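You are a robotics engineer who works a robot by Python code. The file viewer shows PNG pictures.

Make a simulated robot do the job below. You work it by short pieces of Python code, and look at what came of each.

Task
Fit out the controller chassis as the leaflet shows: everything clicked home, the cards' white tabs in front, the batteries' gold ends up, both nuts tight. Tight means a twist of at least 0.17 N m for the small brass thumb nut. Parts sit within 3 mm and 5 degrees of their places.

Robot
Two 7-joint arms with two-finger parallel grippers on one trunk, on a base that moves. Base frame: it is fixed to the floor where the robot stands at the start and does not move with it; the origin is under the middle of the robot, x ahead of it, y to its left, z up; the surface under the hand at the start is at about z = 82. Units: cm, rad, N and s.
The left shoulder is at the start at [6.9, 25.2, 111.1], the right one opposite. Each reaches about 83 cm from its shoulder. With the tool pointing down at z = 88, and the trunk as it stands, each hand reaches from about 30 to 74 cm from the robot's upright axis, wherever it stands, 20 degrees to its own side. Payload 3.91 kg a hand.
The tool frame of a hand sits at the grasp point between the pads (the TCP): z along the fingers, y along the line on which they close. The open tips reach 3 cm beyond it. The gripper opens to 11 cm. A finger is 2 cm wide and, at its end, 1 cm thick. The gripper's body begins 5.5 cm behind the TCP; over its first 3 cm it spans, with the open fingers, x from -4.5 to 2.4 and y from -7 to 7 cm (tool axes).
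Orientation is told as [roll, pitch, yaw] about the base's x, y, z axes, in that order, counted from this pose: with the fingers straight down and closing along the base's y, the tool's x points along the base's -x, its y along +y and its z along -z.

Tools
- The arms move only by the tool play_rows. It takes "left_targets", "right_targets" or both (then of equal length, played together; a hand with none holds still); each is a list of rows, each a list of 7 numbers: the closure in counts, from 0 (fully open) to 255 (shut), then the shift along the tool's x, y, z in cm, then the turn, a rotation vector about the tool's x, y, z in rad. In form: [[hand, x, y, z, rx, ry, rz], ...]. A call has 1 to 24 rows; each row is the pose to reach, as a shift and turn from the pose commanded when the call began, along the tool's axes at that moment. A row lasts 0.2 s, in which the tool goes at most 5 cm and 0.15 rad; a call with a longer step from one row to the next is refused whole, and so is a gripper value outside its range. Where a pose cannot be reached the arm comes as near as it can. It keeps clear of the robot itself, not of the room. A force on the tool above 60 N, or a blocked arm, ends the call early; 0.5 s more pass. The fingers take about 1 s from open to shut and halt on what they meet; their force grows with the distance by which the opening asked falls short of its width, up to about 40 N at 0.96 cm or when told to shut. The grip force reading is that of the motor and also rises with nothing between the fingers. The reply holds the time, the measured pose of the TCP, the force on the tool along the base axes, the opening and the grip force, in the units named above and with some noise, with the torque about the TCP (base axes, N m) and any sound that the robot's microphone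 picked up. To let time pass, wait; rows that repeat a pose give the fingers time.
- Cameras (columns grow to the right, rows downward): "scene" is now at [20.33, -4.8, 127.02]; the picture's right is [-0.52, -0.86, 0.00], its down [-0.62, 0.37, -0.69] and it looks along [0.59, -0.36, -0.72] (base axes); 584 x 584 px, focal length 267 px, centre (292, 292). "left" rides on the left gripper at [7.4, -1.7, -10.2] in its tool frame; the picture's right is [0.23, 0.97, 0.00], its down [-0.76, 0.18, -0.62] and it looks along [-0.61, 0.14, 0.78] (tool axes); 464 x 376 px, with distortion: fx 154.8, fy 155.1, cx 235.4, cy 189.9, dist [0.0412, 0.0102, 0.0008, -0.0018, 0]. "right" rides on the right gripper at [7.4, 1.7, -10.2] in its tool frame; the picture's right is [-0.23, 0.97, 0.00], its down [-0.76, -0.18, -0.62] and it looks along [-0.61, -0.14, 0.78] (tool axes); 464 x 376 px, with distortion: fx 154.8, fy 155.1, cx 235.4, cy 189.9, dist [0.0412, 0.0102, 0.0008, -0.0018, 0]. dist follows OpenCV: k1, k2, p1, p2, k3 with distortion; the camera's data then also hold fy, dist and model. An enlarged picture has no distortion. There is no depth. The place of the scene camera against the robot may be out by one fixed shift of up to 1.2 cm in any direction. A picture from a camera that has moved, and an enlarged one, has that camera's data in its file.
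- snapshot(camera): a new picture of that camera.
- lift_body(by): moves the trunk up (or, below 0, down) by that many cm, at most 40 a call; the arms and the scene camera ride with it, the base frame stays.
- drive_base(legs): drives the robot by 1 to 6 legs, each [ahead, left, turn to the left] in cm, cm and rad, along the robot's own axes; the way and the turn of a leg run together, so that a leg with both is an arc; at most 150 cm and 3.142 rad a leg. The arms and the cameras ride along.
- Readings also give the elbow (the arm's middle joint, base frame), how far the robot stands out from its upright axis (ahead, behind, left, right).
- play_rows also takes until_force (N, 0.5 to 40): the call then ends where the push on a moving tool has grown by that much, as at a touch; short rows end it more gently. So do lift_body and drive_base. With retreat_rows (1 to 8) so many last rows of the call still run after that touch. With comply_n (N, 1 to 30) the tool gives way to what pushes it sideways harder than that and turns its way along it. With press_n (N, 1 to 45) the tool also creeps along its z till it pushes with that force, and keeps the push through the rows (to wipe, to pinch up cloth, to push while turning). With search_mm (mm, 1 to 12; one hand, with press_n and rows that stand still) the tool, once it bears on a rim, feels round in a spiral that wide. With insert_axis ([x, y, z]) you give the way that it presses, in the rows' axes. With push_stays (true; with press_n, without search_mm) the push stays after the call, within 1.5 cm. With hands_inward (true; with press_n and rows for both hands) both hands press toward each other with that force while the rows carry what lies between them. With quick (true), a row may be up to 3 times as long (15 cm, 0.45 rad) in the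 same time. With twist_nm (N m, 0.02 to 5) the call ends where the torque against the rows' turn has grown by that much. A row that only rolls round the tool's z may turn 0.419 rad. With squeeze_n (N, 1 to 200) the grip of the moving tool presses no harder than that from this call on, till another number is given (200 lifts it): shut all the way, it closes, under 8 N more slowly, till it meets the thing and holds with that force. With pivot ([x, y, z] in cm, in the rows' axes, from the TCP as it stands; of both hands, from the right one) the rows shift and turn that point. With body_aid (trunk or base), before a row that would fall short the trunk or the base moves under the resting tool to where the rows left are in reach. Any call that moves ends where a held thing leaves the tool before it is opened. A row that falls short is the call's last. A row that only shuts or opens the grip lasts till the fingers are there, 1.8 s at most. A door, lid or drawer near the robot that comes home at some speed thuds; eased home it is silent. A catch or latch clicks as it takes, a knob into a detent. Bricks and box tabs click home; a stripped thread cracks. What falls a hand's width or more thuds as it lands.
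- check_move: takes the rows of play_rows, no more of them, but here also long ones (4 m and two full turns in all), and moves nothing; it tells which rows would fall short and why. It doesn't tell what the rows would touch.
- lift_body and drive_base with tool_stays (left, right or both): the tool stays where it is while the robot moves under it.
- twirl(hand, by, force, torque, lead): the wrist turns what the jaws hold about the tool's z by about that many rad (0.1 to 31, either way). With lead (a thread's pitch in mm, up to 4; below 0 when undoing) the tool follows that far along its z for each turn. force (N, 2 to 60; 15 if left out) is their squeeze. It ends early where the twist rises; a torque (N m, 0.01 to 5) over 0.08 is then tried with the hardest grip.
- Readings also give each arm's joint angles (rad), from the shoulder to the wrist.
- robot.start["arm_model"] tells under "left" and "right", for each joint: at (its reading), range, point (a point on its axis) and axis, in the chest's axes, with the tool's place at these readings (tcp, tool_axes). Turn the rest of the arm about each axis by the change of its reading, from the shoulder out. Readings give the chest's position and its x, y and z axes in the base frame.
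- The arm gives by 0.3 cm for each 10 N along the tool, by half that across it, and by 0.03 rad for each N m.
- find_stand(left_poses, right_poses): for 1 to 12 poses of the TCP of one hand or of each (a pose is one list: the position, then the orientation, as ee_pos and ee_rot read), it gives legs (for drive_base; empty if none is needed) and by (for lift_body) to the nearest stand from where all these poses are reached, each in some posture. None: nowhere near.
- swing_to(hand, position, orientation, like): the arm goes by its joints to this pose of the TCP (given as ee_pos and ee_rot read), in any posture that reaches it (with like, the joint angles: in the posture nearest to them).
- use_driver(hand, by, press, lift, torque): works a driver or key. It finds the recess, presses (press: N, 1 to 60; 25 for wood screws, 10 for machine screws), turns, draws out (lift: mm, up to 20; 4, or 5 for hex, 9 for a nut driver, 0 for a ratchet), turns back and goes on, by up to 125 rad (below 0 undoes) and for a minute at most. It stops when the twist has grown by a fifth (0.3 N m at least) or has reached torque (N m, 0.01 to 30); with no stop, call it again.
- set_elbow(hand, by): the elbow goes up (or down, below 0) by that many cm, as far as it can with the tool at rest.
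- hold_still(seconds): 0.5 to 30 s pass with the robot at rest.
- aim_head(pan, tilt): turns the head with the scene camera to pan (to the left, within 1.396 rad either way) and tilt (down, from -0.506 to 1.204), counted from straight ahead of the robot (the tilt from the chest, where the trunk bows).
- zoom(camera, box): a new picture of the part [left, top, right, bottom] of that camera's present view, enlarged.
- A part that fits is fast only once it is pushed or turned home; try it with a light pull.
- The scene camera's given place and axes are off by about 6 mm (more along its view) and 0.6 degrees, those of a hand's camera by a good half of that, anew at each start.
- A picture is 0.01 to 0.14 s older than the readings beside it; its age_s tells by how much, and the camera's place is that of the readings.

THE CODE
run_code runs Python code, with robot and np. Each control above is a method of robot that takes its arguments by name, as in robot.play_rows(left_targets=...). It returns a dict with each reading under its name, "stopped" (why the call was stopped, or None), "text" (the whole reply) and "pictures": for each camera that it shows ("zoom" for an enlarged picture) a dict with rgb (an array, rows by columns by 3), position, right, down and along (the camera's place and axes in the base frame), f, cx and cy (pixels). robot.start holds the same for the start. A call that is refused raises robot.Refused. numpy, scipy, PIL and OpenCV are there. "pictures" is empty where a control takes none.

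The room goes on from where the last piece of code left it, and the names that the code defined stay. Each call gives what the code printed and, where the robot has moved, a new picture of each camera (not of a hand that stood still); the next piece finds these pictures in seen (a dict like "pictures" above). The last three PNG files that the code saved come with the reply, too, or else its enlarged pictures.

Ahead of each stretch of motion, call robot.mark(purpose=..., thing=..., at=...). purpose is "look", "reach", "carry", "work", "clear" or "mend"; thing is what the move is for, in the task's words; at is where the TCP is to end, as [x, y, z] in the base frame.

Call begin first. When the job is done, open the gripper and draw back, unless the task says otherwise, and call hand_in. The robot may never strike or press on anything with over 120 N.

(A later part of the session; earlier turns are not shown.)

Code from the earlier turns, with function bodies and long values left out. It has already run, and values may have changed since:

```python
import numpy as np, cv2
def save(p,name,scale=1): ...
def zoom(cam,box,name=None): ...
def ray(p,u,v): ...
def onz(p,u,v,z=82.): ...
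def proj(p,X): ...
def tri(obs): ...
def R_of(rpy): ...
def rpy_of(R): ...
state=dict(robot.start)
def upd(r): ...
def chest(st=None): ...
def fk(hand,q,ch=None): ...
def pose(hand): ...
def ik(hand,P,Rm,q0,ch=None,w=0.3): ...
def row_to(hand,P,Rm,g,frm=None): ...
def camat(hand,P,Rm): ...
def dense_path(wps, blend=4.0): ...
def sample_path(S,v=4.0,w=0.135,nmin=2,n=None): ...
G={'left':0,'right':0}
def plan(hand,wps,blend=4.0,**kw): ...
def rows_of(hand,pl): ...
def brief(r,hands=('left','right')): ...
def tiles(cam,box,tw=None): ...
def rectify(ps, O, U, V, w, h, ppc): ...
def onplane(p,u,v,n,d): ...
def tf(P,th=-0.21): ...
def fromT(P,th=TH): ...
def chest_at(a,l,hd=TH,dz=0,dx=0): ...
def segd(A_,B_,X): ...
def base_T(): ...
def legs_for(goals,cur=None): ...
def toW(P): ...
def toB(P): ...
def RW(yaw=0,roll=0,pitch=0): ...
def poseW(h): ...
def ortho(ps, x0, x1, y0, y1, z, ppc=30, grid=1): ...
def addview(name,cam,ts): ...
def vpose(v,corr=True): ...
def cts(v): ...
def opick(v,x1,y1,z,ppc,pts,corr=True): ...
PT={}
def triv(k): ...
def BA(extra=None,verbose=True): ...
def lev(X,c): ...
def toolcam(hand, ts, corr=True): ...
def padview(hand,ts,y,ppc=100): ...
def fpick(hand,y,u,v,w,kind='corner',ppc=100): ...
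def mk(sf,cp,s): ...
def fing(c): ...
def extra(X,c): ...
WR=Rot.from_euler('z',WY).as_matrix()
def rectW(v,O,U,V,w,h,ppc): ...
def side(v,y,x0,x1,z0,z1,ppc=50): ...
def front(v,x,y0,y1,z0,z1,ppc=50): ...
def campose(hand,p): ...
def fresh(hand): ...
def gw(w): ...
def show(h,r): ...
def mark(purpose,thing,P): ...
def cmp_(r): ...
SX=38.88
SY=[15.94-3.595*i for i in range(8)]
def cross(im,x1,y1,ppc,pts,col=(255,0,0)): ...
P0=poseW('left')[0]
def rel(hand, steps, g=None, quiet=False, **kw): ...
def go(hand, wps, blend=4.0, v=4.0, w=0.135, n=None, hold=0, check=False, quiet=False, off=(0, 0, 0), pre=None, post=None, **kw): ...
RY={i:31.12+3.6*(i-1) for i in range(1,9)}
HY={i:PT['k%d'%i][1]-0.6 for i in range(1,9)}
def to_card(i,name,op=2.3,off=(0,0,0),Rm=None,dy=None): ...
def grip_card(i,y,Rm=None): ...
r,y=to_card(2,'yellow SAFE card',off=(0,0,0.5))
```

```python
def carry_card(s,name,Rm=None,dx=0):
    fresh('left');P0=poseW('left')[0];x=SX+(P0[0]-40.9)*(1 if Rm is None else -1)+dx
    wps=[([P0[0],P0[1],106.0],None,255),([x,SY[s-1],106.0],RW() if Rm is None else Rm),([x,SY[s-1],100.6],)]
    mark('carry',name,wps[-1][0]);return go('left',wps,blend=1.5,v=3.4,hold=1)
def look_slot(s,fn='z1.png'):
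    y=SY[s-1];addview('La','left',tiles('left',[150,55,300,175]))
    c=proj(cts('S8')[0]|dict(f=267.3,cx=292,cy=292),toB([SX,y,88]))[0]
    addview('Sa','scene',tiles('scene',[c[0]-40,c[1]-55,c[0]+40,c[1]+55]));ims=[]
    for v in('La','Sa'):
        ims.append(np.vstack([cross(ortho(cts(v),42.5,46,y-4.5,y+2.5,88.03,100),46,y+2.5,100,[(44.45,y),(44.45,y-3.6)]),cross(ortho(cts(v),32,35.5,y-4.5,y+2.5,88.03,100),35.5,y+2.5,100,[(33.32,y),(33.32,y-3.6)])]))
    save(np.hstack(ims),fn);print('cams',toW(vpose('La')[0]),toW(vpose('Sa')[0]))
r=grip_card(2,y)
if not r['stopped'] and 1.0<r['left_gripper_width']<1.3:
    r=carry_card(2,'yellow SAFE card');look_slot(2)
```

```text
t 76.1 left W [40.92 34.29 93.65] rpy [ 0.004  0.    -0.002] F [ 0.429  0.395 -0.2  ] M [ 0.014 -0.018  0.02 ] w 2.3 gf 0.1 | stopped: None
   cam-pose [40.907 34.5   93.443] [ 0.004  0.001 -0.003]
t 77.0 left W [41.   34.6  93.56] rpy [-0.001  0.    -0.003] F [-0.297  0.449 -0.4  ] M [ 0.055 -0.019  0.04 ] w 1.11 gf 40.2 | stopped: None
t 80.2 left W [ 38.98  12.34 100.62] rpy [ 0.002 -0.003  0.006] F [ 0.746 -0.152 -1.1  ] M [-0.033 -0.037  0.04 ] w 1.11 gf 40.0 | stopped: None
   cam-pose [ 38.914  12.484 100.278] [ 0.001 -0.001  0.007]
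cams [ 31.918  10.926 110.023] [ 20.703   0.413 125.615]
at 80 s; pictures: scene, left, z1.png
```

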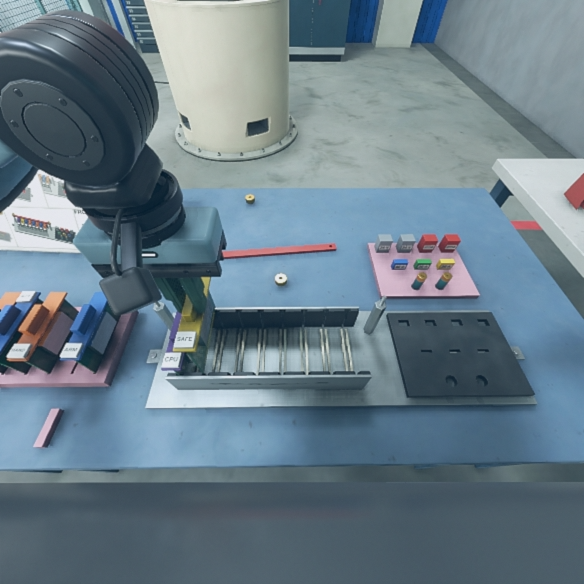

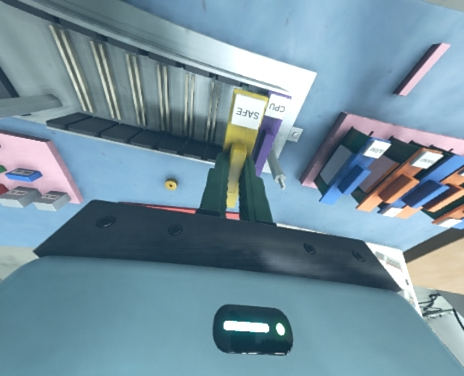

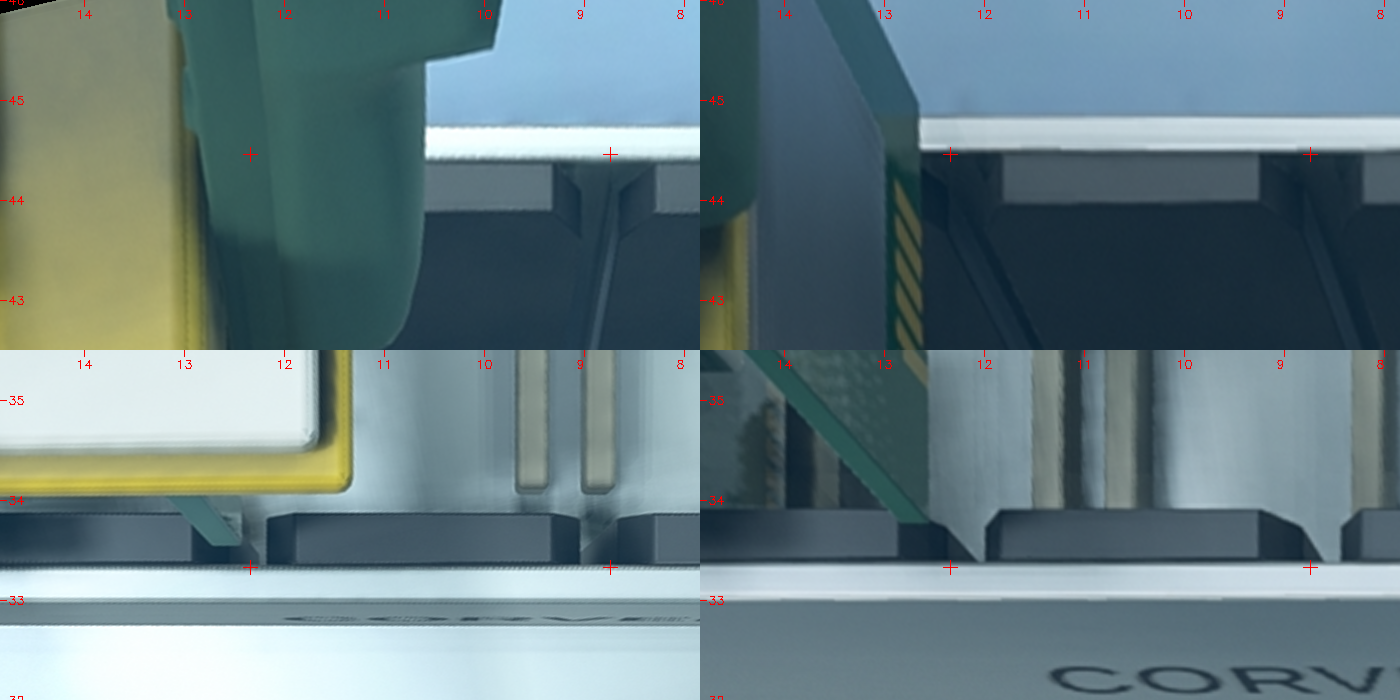

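```python
def insert_card(name,dx,dy,Rm=None,h=0.8):
    fresh('left');P0=poseW('left')[0];x,y=P0[0]+dx,P0[1]+dy;Rm=RW() if Rm is None else Rm
    mark('carry',name,[x,y,94.5])
    r=go('left',[([x,y,P0[2]-0.3*h],Rm),([x,y,P0[2]-h-1.0],)],v=0.5,blend=0.1,until_force=7)
    if r['stopped']: return r
    mark('work',name,[x,y,94.5])
    z=poseW('left')[0][2];d=z-93.5;n=int(np.ceil(d/0.55))
    r=rel('left',[[0,0,-d*(i+1)/n] for i in range(n)],until_force=32)
    if 'snap' not in r['text'] or r['stopped']: return r
    F=r['left_contact_force'][2];up=(F+6)/22
    r=rel('left',[[0,0,up*0.6],[0,0,up],[0,0,up],[0,0,up]]);print('pull',r.get('left_mean force'));fresh('left');print(poseW('left'))
    return r
r=insert_card('yellow SAFE card',-0.055,-0.15)
```

```text
t 81.8 left W [38.82 12.   98.76] rpy [ 0.009 -0.001 -0.001] F [-0.013  2.04   0.2  ] M [ 0.235 -0.002 -0.03 ] w 1.11 gf 40.0 | stopped: None
   cam-pose [38.78  12.118 98.58 ] [ 0.009 -0.001 -0.001]
t 84.1 left W [38.94 12.18 94.53] rpy [ 0.003 -0.003  0.   ] F [-2.929  4.296 18.7  ] M [0.228 0.282 0.03 ] w 1.11 gf 40.0 | stopped: None
  | heard: snap
t 85.0 left W [38.95 12.18 94.54] rpy [ 0.003 -0.003  0.   ] F [ 0.595  2.063 -8.4  ] M [0.135 0.038 0.01 ] w 1.1 gf 39.7 | stopped: None
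pull [0.12, -1.87, -7.54]
(array([38.823, 12.223, 94.355]), array([ 0.001, -0.001, -0.002]))
at 85 s; pictures: scene, left
```

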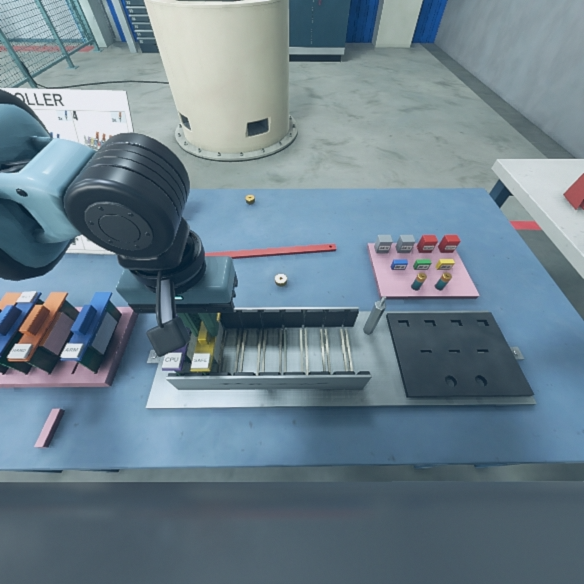

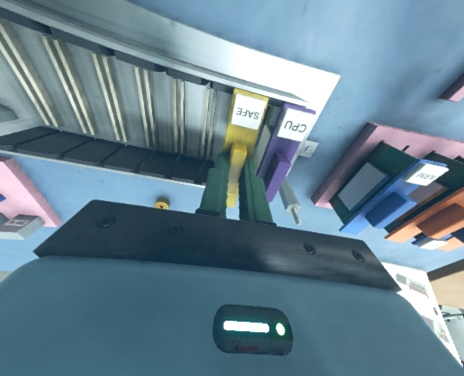

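```python
def carry_card(s,name,Rm=None,dx=0):
    fresh('left');P0=poseW('left')[0];x=SX+(P0[0]-40.9)*(1 if Rm is None else -1)+dx
    wps=[([P0[0],P0[1],106.0],None,255),([x,SY[s-1],106.0],RW() if Rm is None else Rm),([x,SY[s-1],100.6],)]
    mark('carry',name,wps[-1][0]);return go('left',wps,blend=1.5,v=3.4,hold=2)
r,y=to_card(1,'blue ARM card',off=(0,0,0.35))
r=grip_card(1,y)
if not r['stopped'] and 1.0<r['left_gripper_width']<1.3:
    r=carry_card(3,'blue ARM card');look_slot(3)
```

```text
t 87.4 left W [41.06 30.58 96.2 ] rpy [ 0.002 -0.003  0.   ] F [-0.176 -0.138  0.1  ] M [-0.004  0.02   0.   ] w 2.32 gf 0.1 | stopped: None
   cam-pose [41.07  30.677 96.05 ] [ 0.001  0.    -0.002]
t 88.9 left W [40.85 30.78 93.47] rpy [ 0.003 -0.003  0.   ] F [-0.152 -0.746  0.3  ] M [0.043 0.039 0.   ] w 2.33 gf 0.1 | stopped: None
   cam-pose [40.813 30.839 93.298] [-0.    -0.001 -0.002]
t 89.8 left W [40.78 31.04 93.44] rpy [ 0.003 -0.003  0.   ] F [ 0.507  0.513 -0.7  ] M [-0.02  -0.004 -0.02 ] w 1.14 gf 40.2 | stopped: None
t 93.1 left W [ 38.85   8.75 100.89] rpy [ 0.002 -0.003  0.002] F [-0.51  -0.003 -1.1  ] M [0.008 0.012 0.02 ] w 1.14 gf 39.8 | stopped: None
   cam-pose [ 38.987   8.869 100.67 ] [-0.001 -0.004 -0.001]
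cams [ 31.948   7.385 110.394] [ 20.662   0.415 125.735]
at 93 s; pictures: scene, left, z1.png
```

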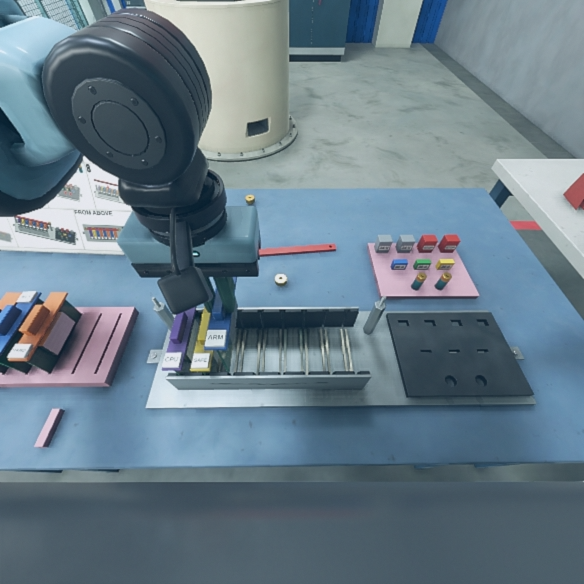

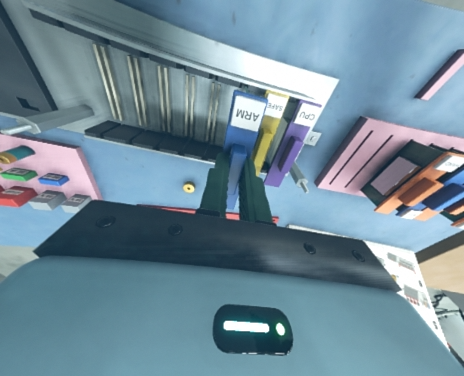

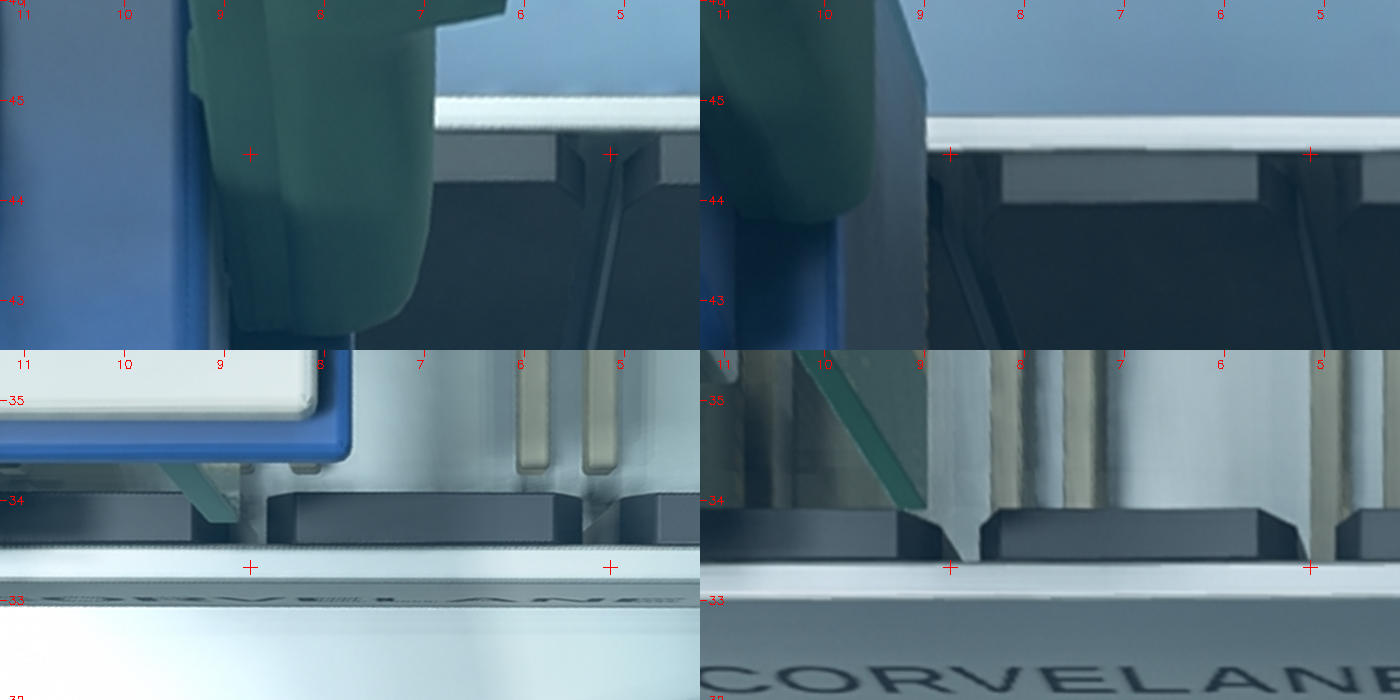

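```python
r=insert_card('blue ARM card',-0.04,-0.07,h=1.1)
```

```text
t 94.8 left W [38.85  8.47 98.72] rpy [-0.001  0.003  0.006] F [ 0.078  0.118 -2.1  ] M [ 0.024 -0.016 -0.01 ] w 1.13 gf 40.2 | stopped: None
   cam-pose [38.829  8.668 98.552] [-0.001  0.006  0.004]
t 97.1 left W [38.87  8.65 94.32] rpy [ 0.    -0.001  0.003] F [-0.58  1.82 14.9 ] M [ 0.115  0.034 -0.07 ] w 1.13 gf 39.8 | stopped: None
  | heard: snap
t 98.0 left W [38.89  8.66 94.34] rpy [-0.002  0.001  0.003] F [ -0.608  -0.023 -11.2  ] M [-0.025 -0.077 -0.09 ] w 1.13 gf 40.0 | stopped: None
pull [0.11, 0.86, -10.25]
(array([38.79 ,  8.713, 94.177]), array([0.   , 0.   , 0.001]))
at 98 s; pictures: scene, left
```

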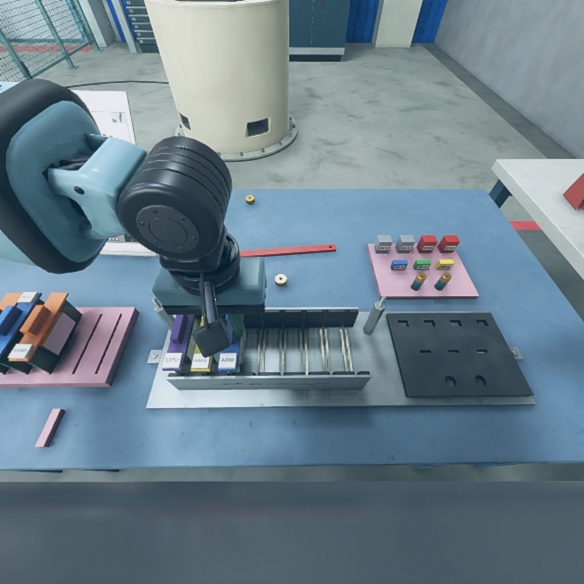

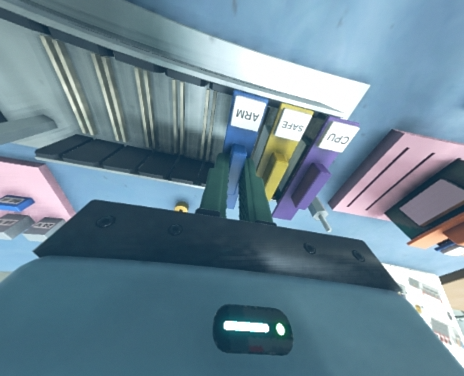

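```python
def look_rack(i,fn='z1.png'):
    addview('La','left',tiles('left',[170,90,310,200]));P=poseW('left')[0];y=np.round(RY[i])
    im=ortho(cts('La'),36,46,y-6,y+6,91.86,80)
    w=state['left_gripper_width']/2
    for s in(-1,1):
        a_=[(y+6-(P[1]+s*w))*80,(46-P[0]-1)*80];b_=[(y+6-(P[1]+s*(w+1)))*80,(46-P[0]+1)*80]
        cv2.rectangle(im,tuple(int(t) for t in a_),tuple(int(t) for t in b_),(255,255,0),1)
    save(im,fn)
r,y=to_card(8,'blue ARM card',off=(0,0,0.45),dy=0.25);print(y,r['left_joint angles'],toW(r['left_elbow']))
look_rack(8)
```

```text
t 102.1 left W [40.77 55.98 95.97] rpy [-0.001  0.005  0.003] F [-0.645 -0.337  0.2  ] M [-0.022  0.006  0.   ] w 2.32 gf 0.1 | stopped: None
   cam-pose [40.618 56.109 95.747] [-0.002  0.003  0.001]
56.1216499973027 [2.213, 1.58, -1.581, 1.744, 1.593, -1.696, 0.178] [ 10.302  58.563 111.2  ]
at 102 s; pictures: scene, left, z1.png
```

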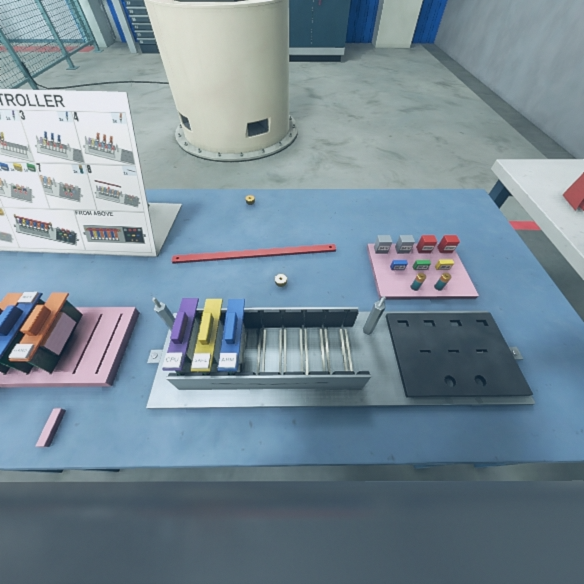

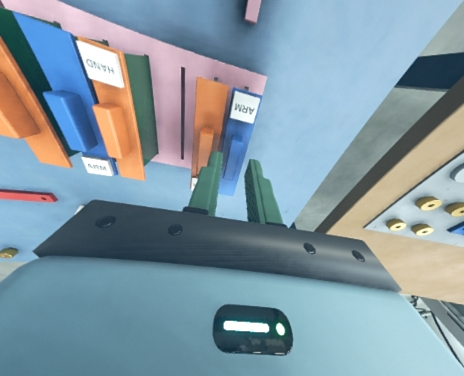

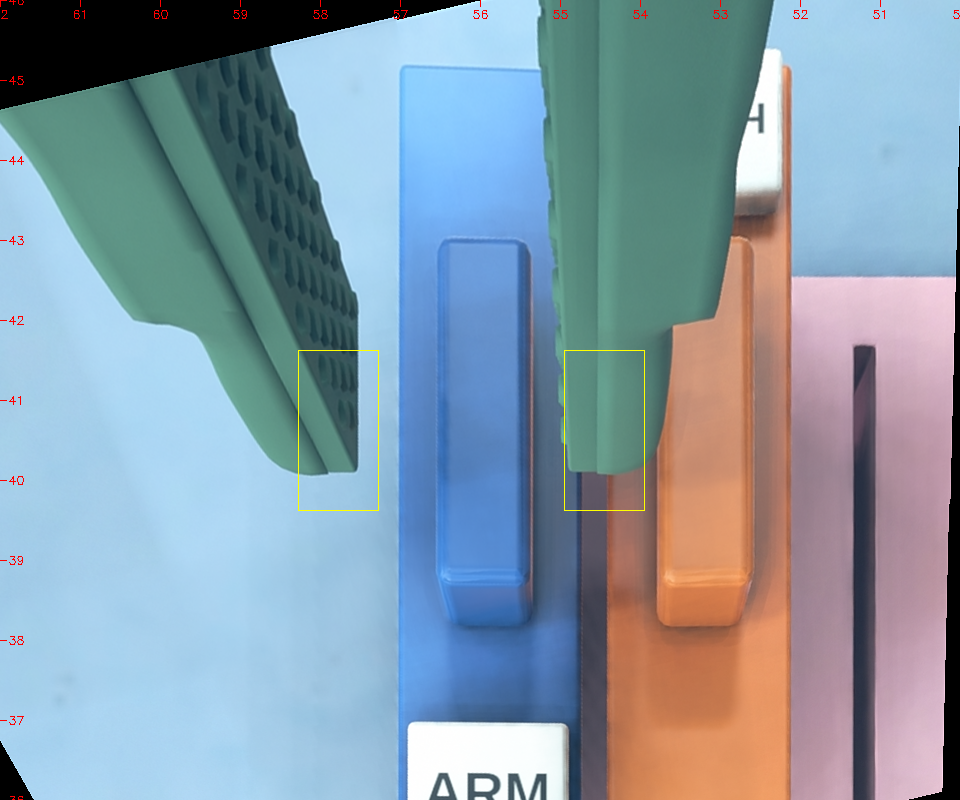

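```python
r=grip_card(8,56.3)
if not r['stopped'] and 1.0<r['left_gripper_width']<1.3:
    fresh('left');P0=poseW('left')[0];x=SX+(P0[0]-40.9)
    wps=[([P0[0],P0[1],106.0],None,255),([x,SY[4],106.0],RW()),([x,SY[4],100.5],)]
    mark('carry','blue ARM card',wps[-1][0]);r=go('left',wps,blend=1.5,v=3.7,hold=2);look_slot(5)
```

```text
t 103.6 left W [41.12 56.3  93.55] rpy [-0.001  0.003  0.003] F [ 0.051  1.236 -0.1  ] M [ 0.014 -0.018  0.02 ] w 2.32 gf 0.1 | stopped: None
   cam-pose [40.907 56.325 93.492] [-0.002  0.002  0.002]
t 105.0 left W [41.12 56.31 93.54] rpy [-0.001  0.003  0.003] F [-0.544 -0.827  0.   ] M [-0.008  0.039  0.   ] w 1.11 gf 40.4 | stopped: None
t 109.7 left W [ 39.18   1.44 100.48] rpy [0.001 0.003 0.003] F [ 0.044 -0.706 -1.9  ] M [0.004 0.031 0.01 ] w 1.11 gf 40.2 | stopped: None
   cam-pose [ 39.045   1.639 100.269] [-0.001  0.001  0.003]
cams [ 32.064   0.13  110.031] [ 20.54    0.41  126.105]
at 110 s; pictures: scene, left, z1.png
```

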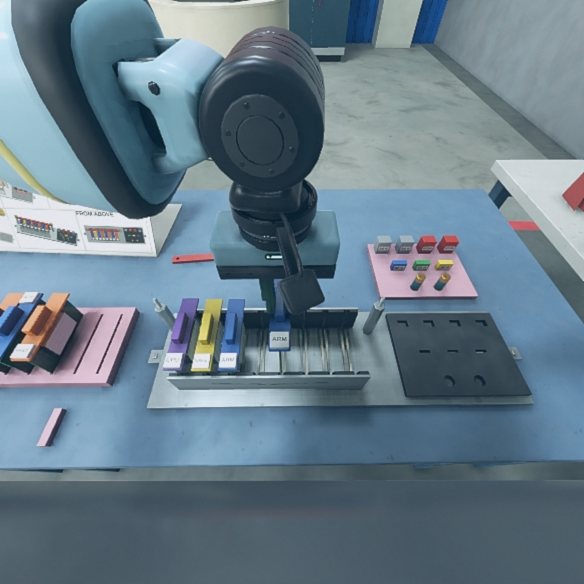

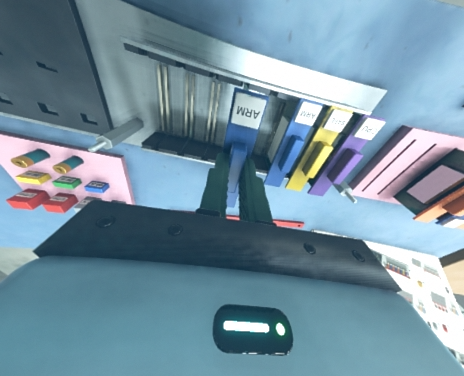

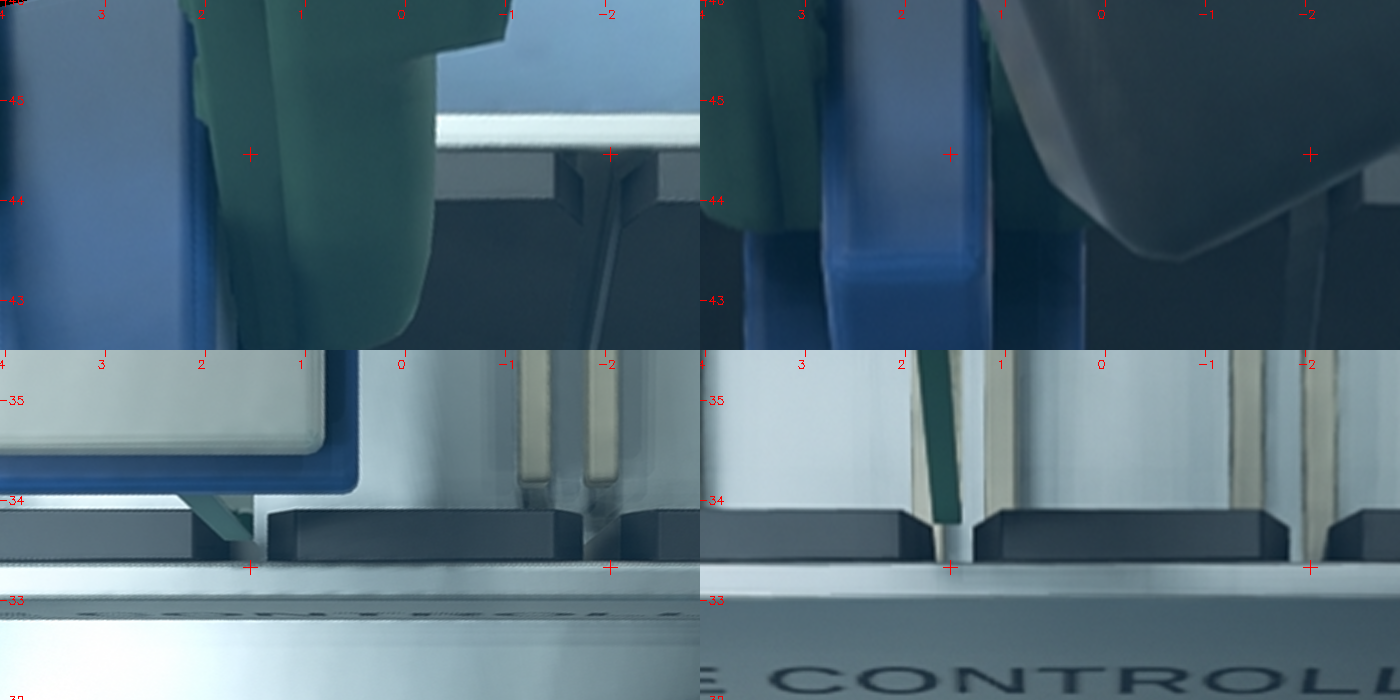

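```python
r=insert_card('blue ARM card',-0.09,0.0,h=0.7)
```

```text
t 111.2 left W [38.99  1.47 98.73] rpy [-0.001  0.003  0.003] F [-0.02   0.098 -0.7  ] M [-0.025 -0.026  0.   ] w 1.11 gf 40.2 | stopped: None
   cam-pose [38.896  1.607 98.6  ] [-0.002  0.002  0.003]
t 113.5 left W [38.97  1.47 94.41] rpy [ 0.003 -0.002  0.   ] F [-1.799  2.283 19.3  ] M [ 0.136  0.283 -0.03 ] w 1.11 gf 39.9 | stopped: None
  | heard: snap
t 114.4 left W [38.98  1.48 94.41] rpy [ 0.001 -0.001  0.   ] F [-1.318 -2.519 -6.8  ] M [-0.136  0.064 -0.02 ] w 1.11 gf 40.2 | stopped: None
pull [1.95, 1.83, -7.38]
(array([38.896,  1.591, 94.235]), array([ 0.002,  0.002, -0.002]))
at 114 s; pictures: scene, left
```

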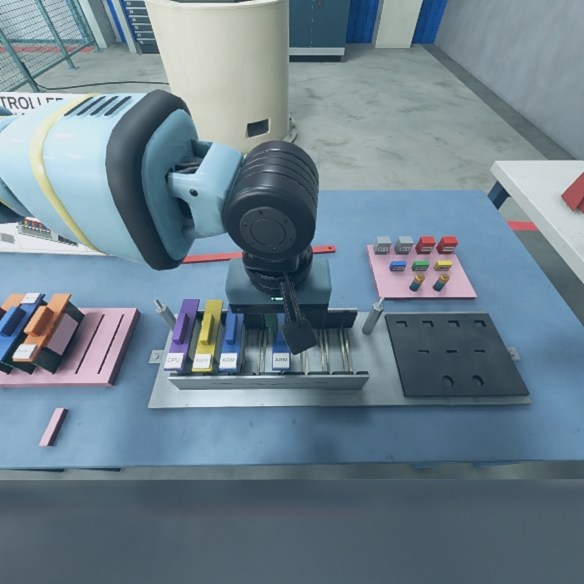

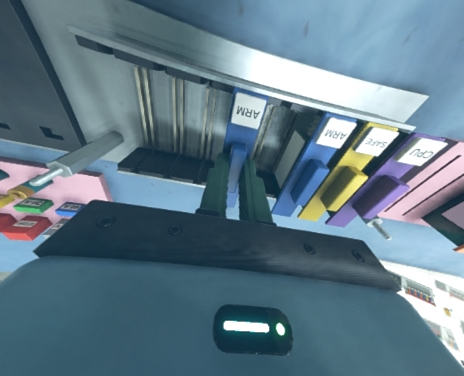

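```python
r,y=to_card(4,'blue ARM card',off=(0,0,0.35),dy=-0.3);print(y,r['left_joint angles'])
look_rack(4)
```

```text
t 118.0 left W [40.98 41.86 96.15] rpy [-0.003 -0.005 -0.001] F [ 0.159 -0.274  0.4  ] M [ 0.025  0.026 -0.02 ] w 2.3 gf 0.0 | stopped: None
   cam-pose [40.888 41.899 95.945] [-0.001 -0.006 -0.001]
41.93621309190723 [2.129, 1.45, -1.525, 2.075, 1.625, -1.653, 0.635]
at 118 s; pictures: scene, left, z1.png
```

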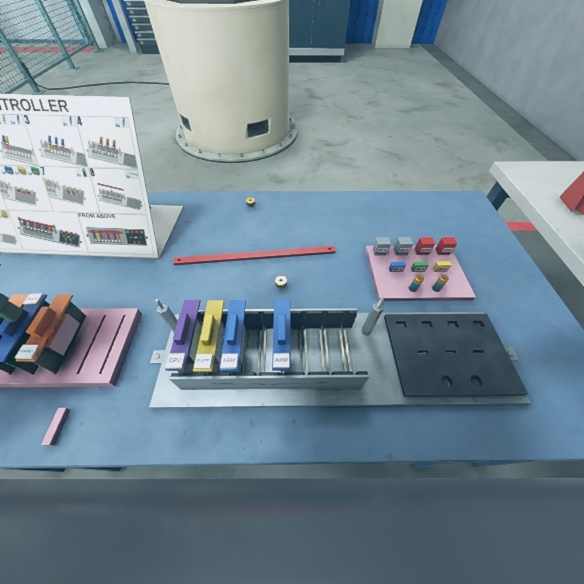

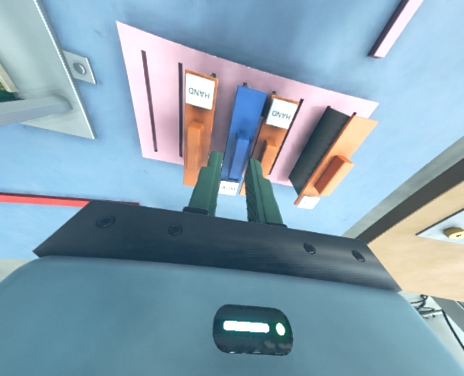

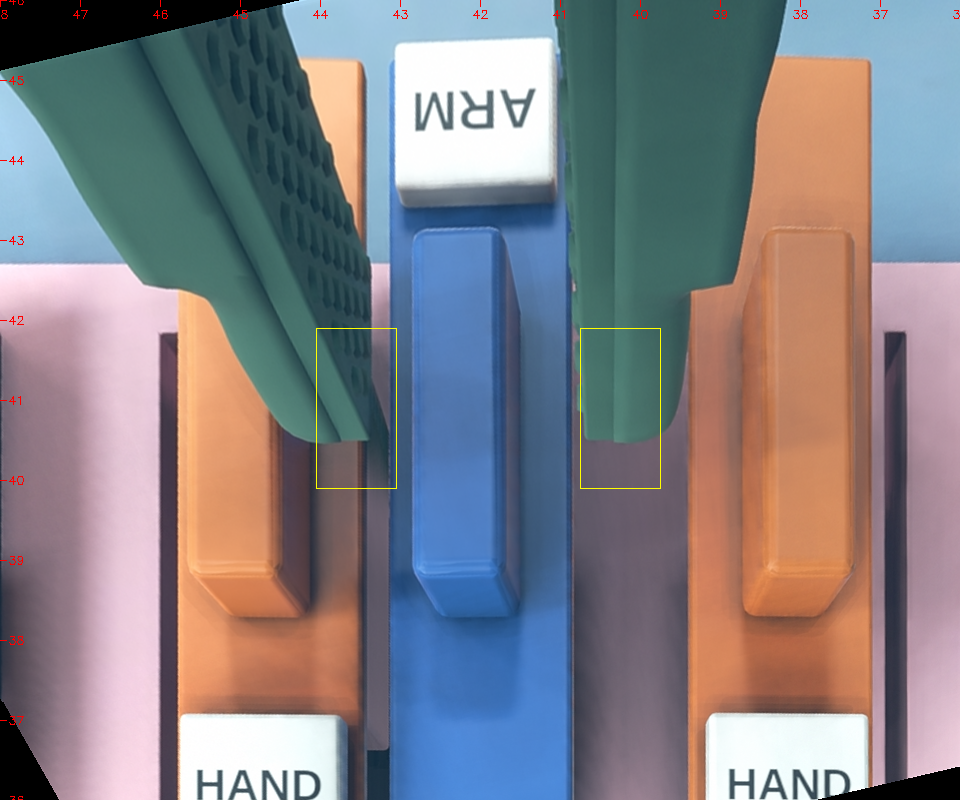

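```python
r=grip_card(4,41.95)
if not r['stopped'] and 1.0<r['left_gripper_width']<1.3:
    fresh('left');P0=poseW('left')[0];x=SX-(P0[0]-40.95);ym=(P0[1]+SY[6])/2
    wps=[([P0[0],P0[1],106.2],None,255),([(P0[0]+x)/2+1,ym,106.5],RW(-np.pi/2)),([x,SY[6],106.2],RW(-np.pi)),([x,SY[6],100.7],)]
    t=go('left',wps,blend=1.5,v=3.8,w=0.205,check=True)
    if t.startswith('every'):
        mark('carry','blue ARM card',wps[-1][0]);r=go('left',wps,blend=1.5,v=3.8,w=0.205,hold=1,quick=True);print(r['left_joint angles']);look_slot(7)
```

```text
t 119.4 left W [41.09 41.93 93.74] rpy [-0.001  0.001 -0.001] F [ 0.672 -0.78  -0.7  ] M [-0.018 -0.014  0.   ] w 2.3 gf 0.0 | stopped: None
   cam-pose [41.075 41.992 93.616] [-0.003  0.001 -0.001]
t 120.8 left W [41.03 41.8  93.78] rpy [0.006 0.    0.   ] F [ 0.885 -0.328  3.2  ] M [0.019 0.055 0.   ] w 1.11 gf 39.8 | stopped: None
22 every row is in reach
t 125.8 left W [ 38.73  -5.62 100.69] rpy [ 0.005  0.005 -3.139] F [ 1.003 -0.406 -1.4  ] M [-0.049 -0.01   0.   ] w 1.11 gf 39.9 | stopped: None
   cam-pose [ 38.594  -5.473 100.6  ] [ 0.005  0.006 -3.141]
[2.229, 0.098, -1.463, 1.789, 1.74, -1.653, -1.422]
cams [ 45.527  -3.922 110.391] [ 20.487   0.42  126.275]
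at 126 s; pictures: scene, left, z1.png
```

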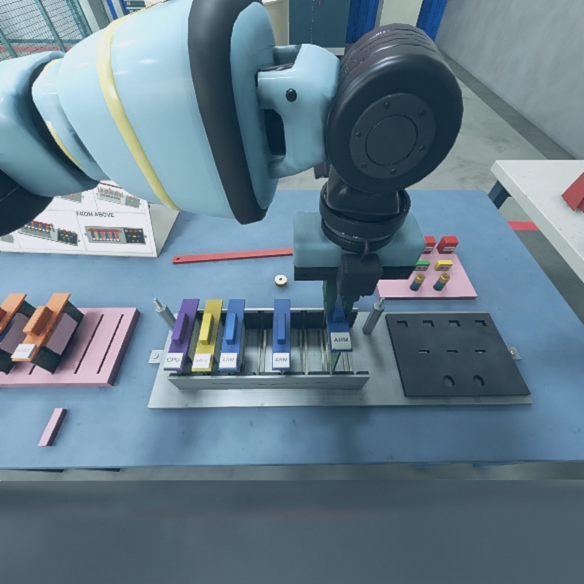

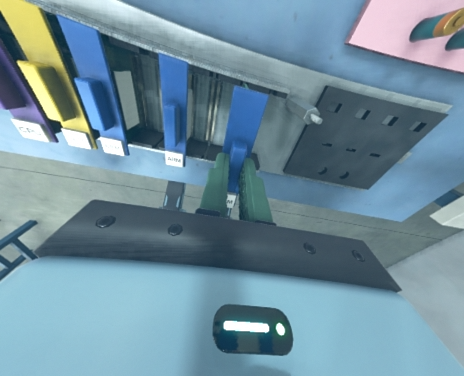

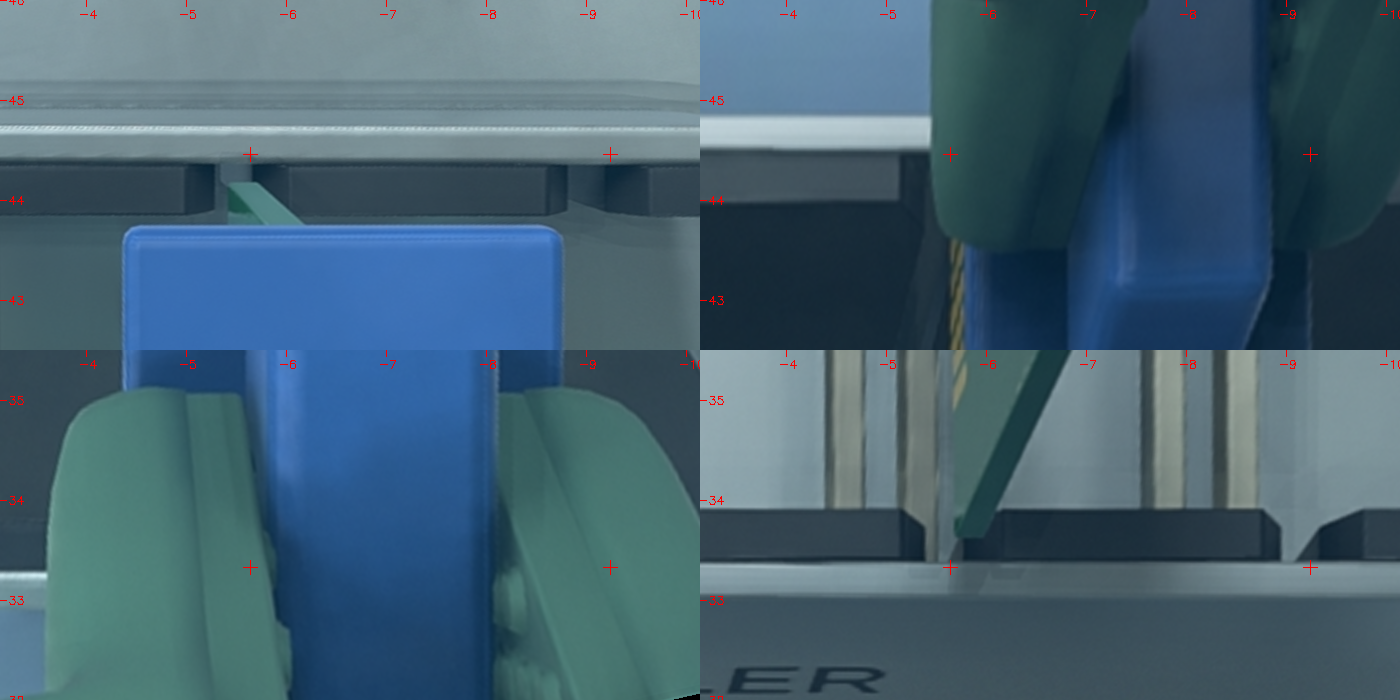

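```python
addview('L9','left',tiles('left',[0,0,464,215]))
fresh('left');r=insert_card('blue ARM card',0.08,0.0,Rm=pose('left')[1],h=0.7)
```

```text
t 127.1 left W [38.93 -5.6  99.09] rpy [ 0.009  0.004 -3.138] F [-0.152 -0.746 -1.5  ] M [-0.086  0.023  0.01 ] w 1.11 gf 40.4 | stopped: None
   cam-pose [38.656 -5.548 98.979] [ 0.009  0.005 -3.141]
t 129.6 left W [38.85 -5.67 94.48] rpy [ 0.003  0.007 -3.137] F [ 0.429  0.395 20.9  ] M [ 0.142  0.152 -0.05 ] w 1.11 gf 39.8 | stopped: None
  | heard: snap
t 130.5 left W [38.86 -5.68 94.48] rpy [ 0.005  0.005 -3.139] F [-0.057 -0.216 -8.7  ] M [-0.049 -0.061  0.01 ] w 1.11 gf 40.2 | stopped: None
pull [0.84, 0.85, -7.63]
(array([38.708, -5.622, 94.497]), array([ 0.004,  0.005, -3.138]))
at 131 s; pictures: scene, left, 494_zoom.png, 495_zoom.png, 496_zoom.png
```

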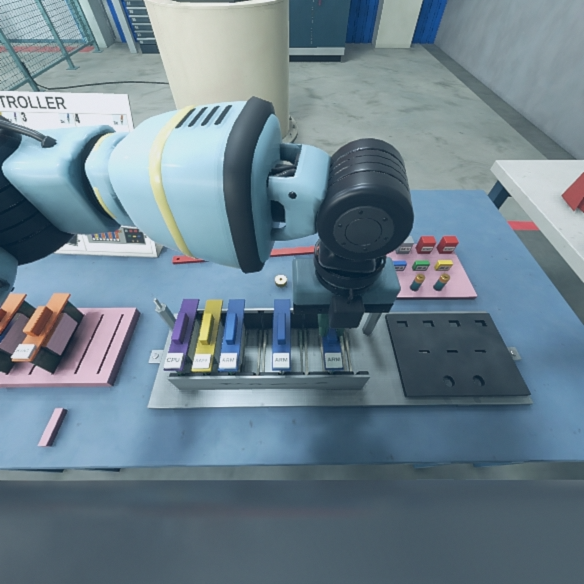

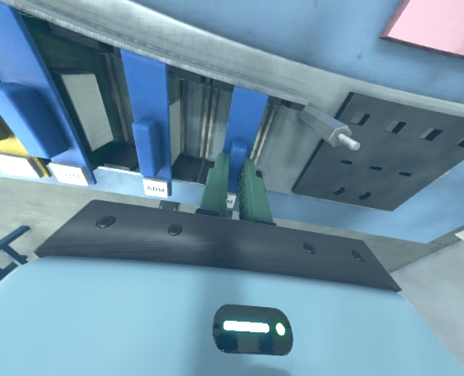

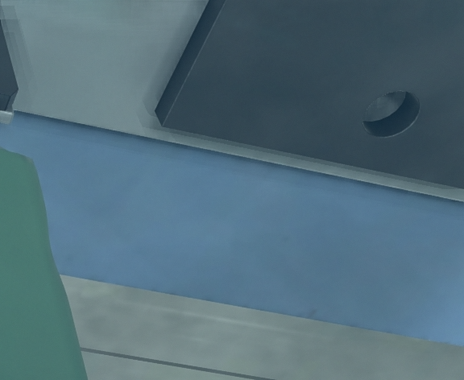

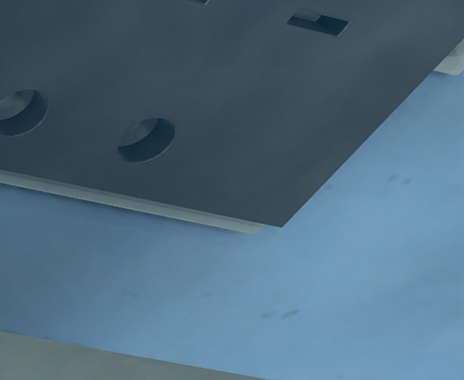

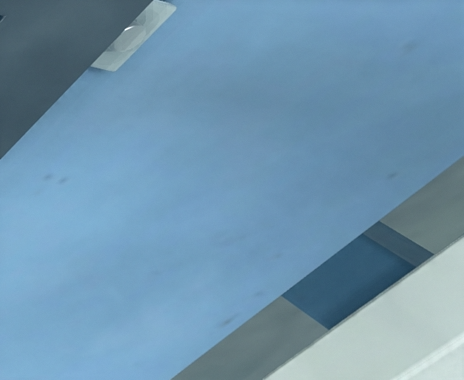

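```python
RM=RW(-np.pi)
t=go('left',[([38.7,-5.6,99.2],None),([40.9,52.9,99.2],RM),([40.9,52.9,93.4],)],check=True)
if t.startswith('every'):
    r,y=to_card(7,'orange HAND card',off=(0,0,0.35),Rm=RM,dy=-0.15);print(r['left_joint angles'])
    look_rack(7)
```

```text
19 every row is in reach
t 135.1 left W [41.02 52.85 95.96] rpy [ 0.001 -0.002 -3.139] F [ 0.297 -0.449  0.6  ] M [ 0.012 -0.059  0.   ] w 2.31 gf 0.1 | stopped: None
   cam-pose [41.113 52.918 95.774] [-0.001  0.001 -3.14 ]
[1.969, 1.562, -1.354, 1.824, 1.599, -1.679, -2.864]
at 135 s; pictures: scene, left, z1.png
```

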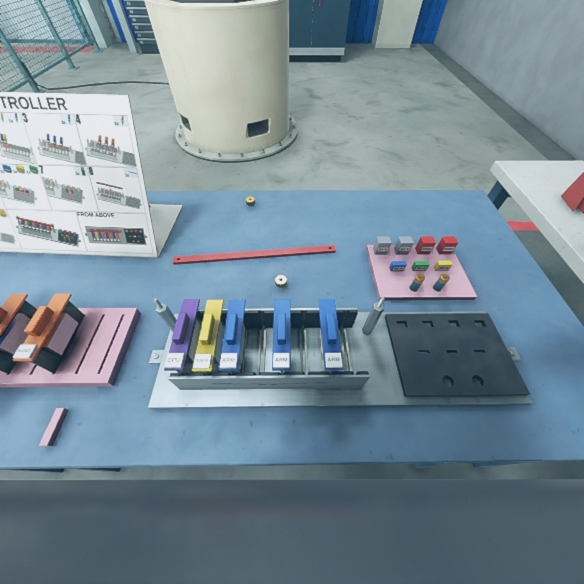

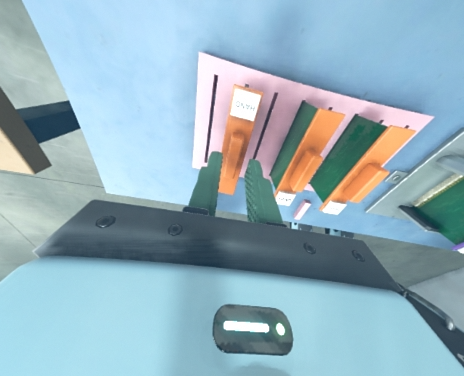

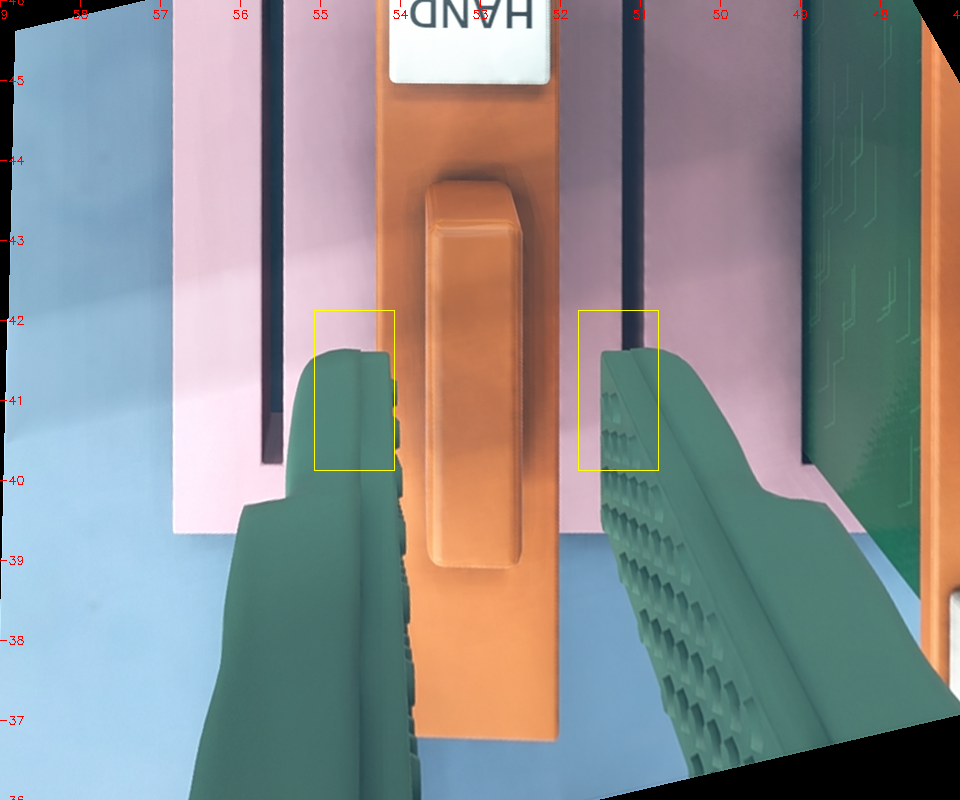

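```python
def grip_card(i,y,Rm=None,x=40.9):
    Rm=RW() if Rm is None else Rm
    r=go('left',[([x,y,95.5],Rm),([x,y,93.4],)],v=1.2,blend=0.2,until_force=7)
    if r['stopped']: return r
    P0=poseW('left')[0]
    return rel('left',[[0,(RY[i]-P0[1])*0.5,0,230],[0,RY[i]-P0[1],0,255],[0,RY[i]-P0[1],0,255],[0,RY[i]-P0[1],0,255]])
r=grip_card(7,52.92,RM,x=41.03)
if not r['stopped'] and 1.0<r['left_gripper_width']<1.3:
    fresh('left');P0=poseW('left')[0];x=SX-(P0[0]-41.05);ym=(P0[1]+SY[3])/2
    wps=[([P0[0],P0[1],106.2],None,255),([(P0[0]+x)/2+1,ym,106.5],RW(-np.pi/2)),([x,SY[3],106.2],RW()),([x,SY[3],100.6],)]
    t=go('left',wps,blend=1.5,v=3.8,w=0.205,check=True)
    if t.startswith('every'):
        mark('carry','orange HAND card',wps[-1][0]);r=go('left',wps,blend=1.5,v=3.8,w=0.205,hold=2,quick=True);print(r['left_joint angles']);look_slot(4)
```

```text
t 136.5 left W [40.95 52.96 93.55] rpy [ 0.     -0.002   3.1342] F [-0.608 -0.023  0.6  ] M [ 0.004 -0.02  -0.01 ] w 2.31 gf 0.0 | stopped: None
   cam-pose [40.896 53.062 93.548] [-0.     0.002  3.137]
t 137.4 left W [40.9  52.65 93.59] rpy [-0.006  -0.001   3.1382] F [0.169 1.158 0.6  ] M [0.153 0.001 0.06 ] w 1.12 gf 40.1 | stopped: None
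22 left hand would fall short: row 20, 21, 22 (row 20: joint 6, 7 at its end (1 is at the shoulder); short by 0.6 cm and 1.571 rad; another posture of the arm reaches the last pose; with body_aid the robot looks for a place from which the rows are in reach)
at 137 s; pictures: scene, left
```

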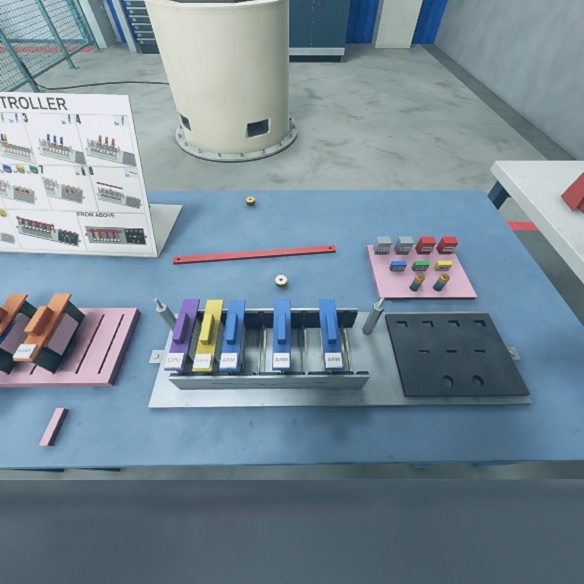

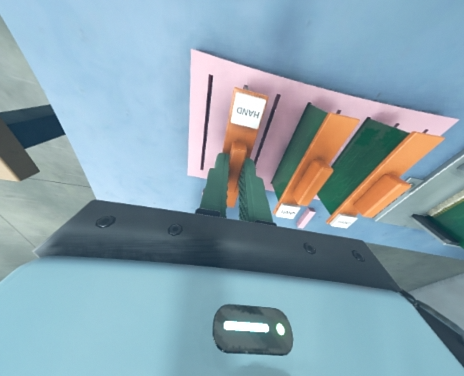

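```python
def unwrap_rows(rows):
    prev=np.zeros(3)
    for r_ in rows:
        v=np.array(r_[4:]);a_=np.linalg.norm(v)
        if a_>1e-6:
            alt=v/a_*(a_-2*np.pi)
            if np.linalg.norm(alt-prev)<np.linalg.norm(v-prev): v=alt
        r_[4:]=[float(x) for x in v];prev=v
    return rows
def mkrows(hand,wps,blend=4.0,v=4.0,w=0.135,n=None,hold=0,off=(0,0,0),pre=None,post=None):
    fresh(hand);p0,r0=pose(hand);frm=(p0+WR@np.array(off,float),r0)
    W_=[(toB(x[0]),None if len(x)<2 else x[1],None if len(x)<3 else x[2]) for x in wps]
    g0=G[hand]
    if pre: G[hand]=pre[-1]
    pl=plan(hand,W_,blend=blend,v=v,w=w,n=n);G[hand]=g0
    pl=[(p0,r0,g) for g in (pre or [])]+pl+[pl[-1]]*hold+[(pl[-1][0],pl[-1][1],g) for g in (post or [])]
    return unwrap_rows([[float(x) if i else int(x) for i,x in enumerate(row_to(hand,P,Rm,round(g),frm))] for P,Rm,g in pl])
def go(hand,wps,blend=4.0,v=4.0,w=0.135,n=None,hold=0,check=False,quiet=False,off=(0,0,0),pre=None,post=None,**kw):
    rows=mkrows(hand,wps,blend,v,w,n,hold,off,pre,post);assert len(rows)<=24,len(rows)
    if check:
        t=robot.check_move(**{hand+'_targets':rows})['text'];print(len(rows),t);return t
    r=upd(robot.play_rows(**{hand+'_targets':rows},**kw));G[hand]=rows[-1][0]
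    if not quiet: show(hand,r)
    fresh(hand)
    if not quiet: print('   cam-pose',*poseW(hand))
    return r
t=go('left',wps,blend=1.5,v=3.8,w=0.205,check=True)
if t.startswith('every'):
    mark('carry','orange HAND card',wps[-1][0]);r=go('left',wps,blend=1.5,v=3.8,w=0.205,hold=2,quick=True);print(r['left_joint angles']);look_slot(4)
```

```text
22 every row is in reach
t 142.3 left W [ 39.23   5.05 101.1 ] rpy [-0.008  0.005  0.003] F [-0.412  0.017 -0.4  ] M [ 0.024 -0.016  0.   ] w 1.12 gf 39.7 | stopped: None
   cam-pose [ 39.216   5.127 100.938] [-0.009  0.006  0.002]
[2.34, 0.435, -1.571, 2.035, 1.841, -1.553, 1.613]
cams [ 32.283   3.705 110.748] [ 20.448   0.412 126.395]
at 142 s; pictures: scene, left, z1.png
```

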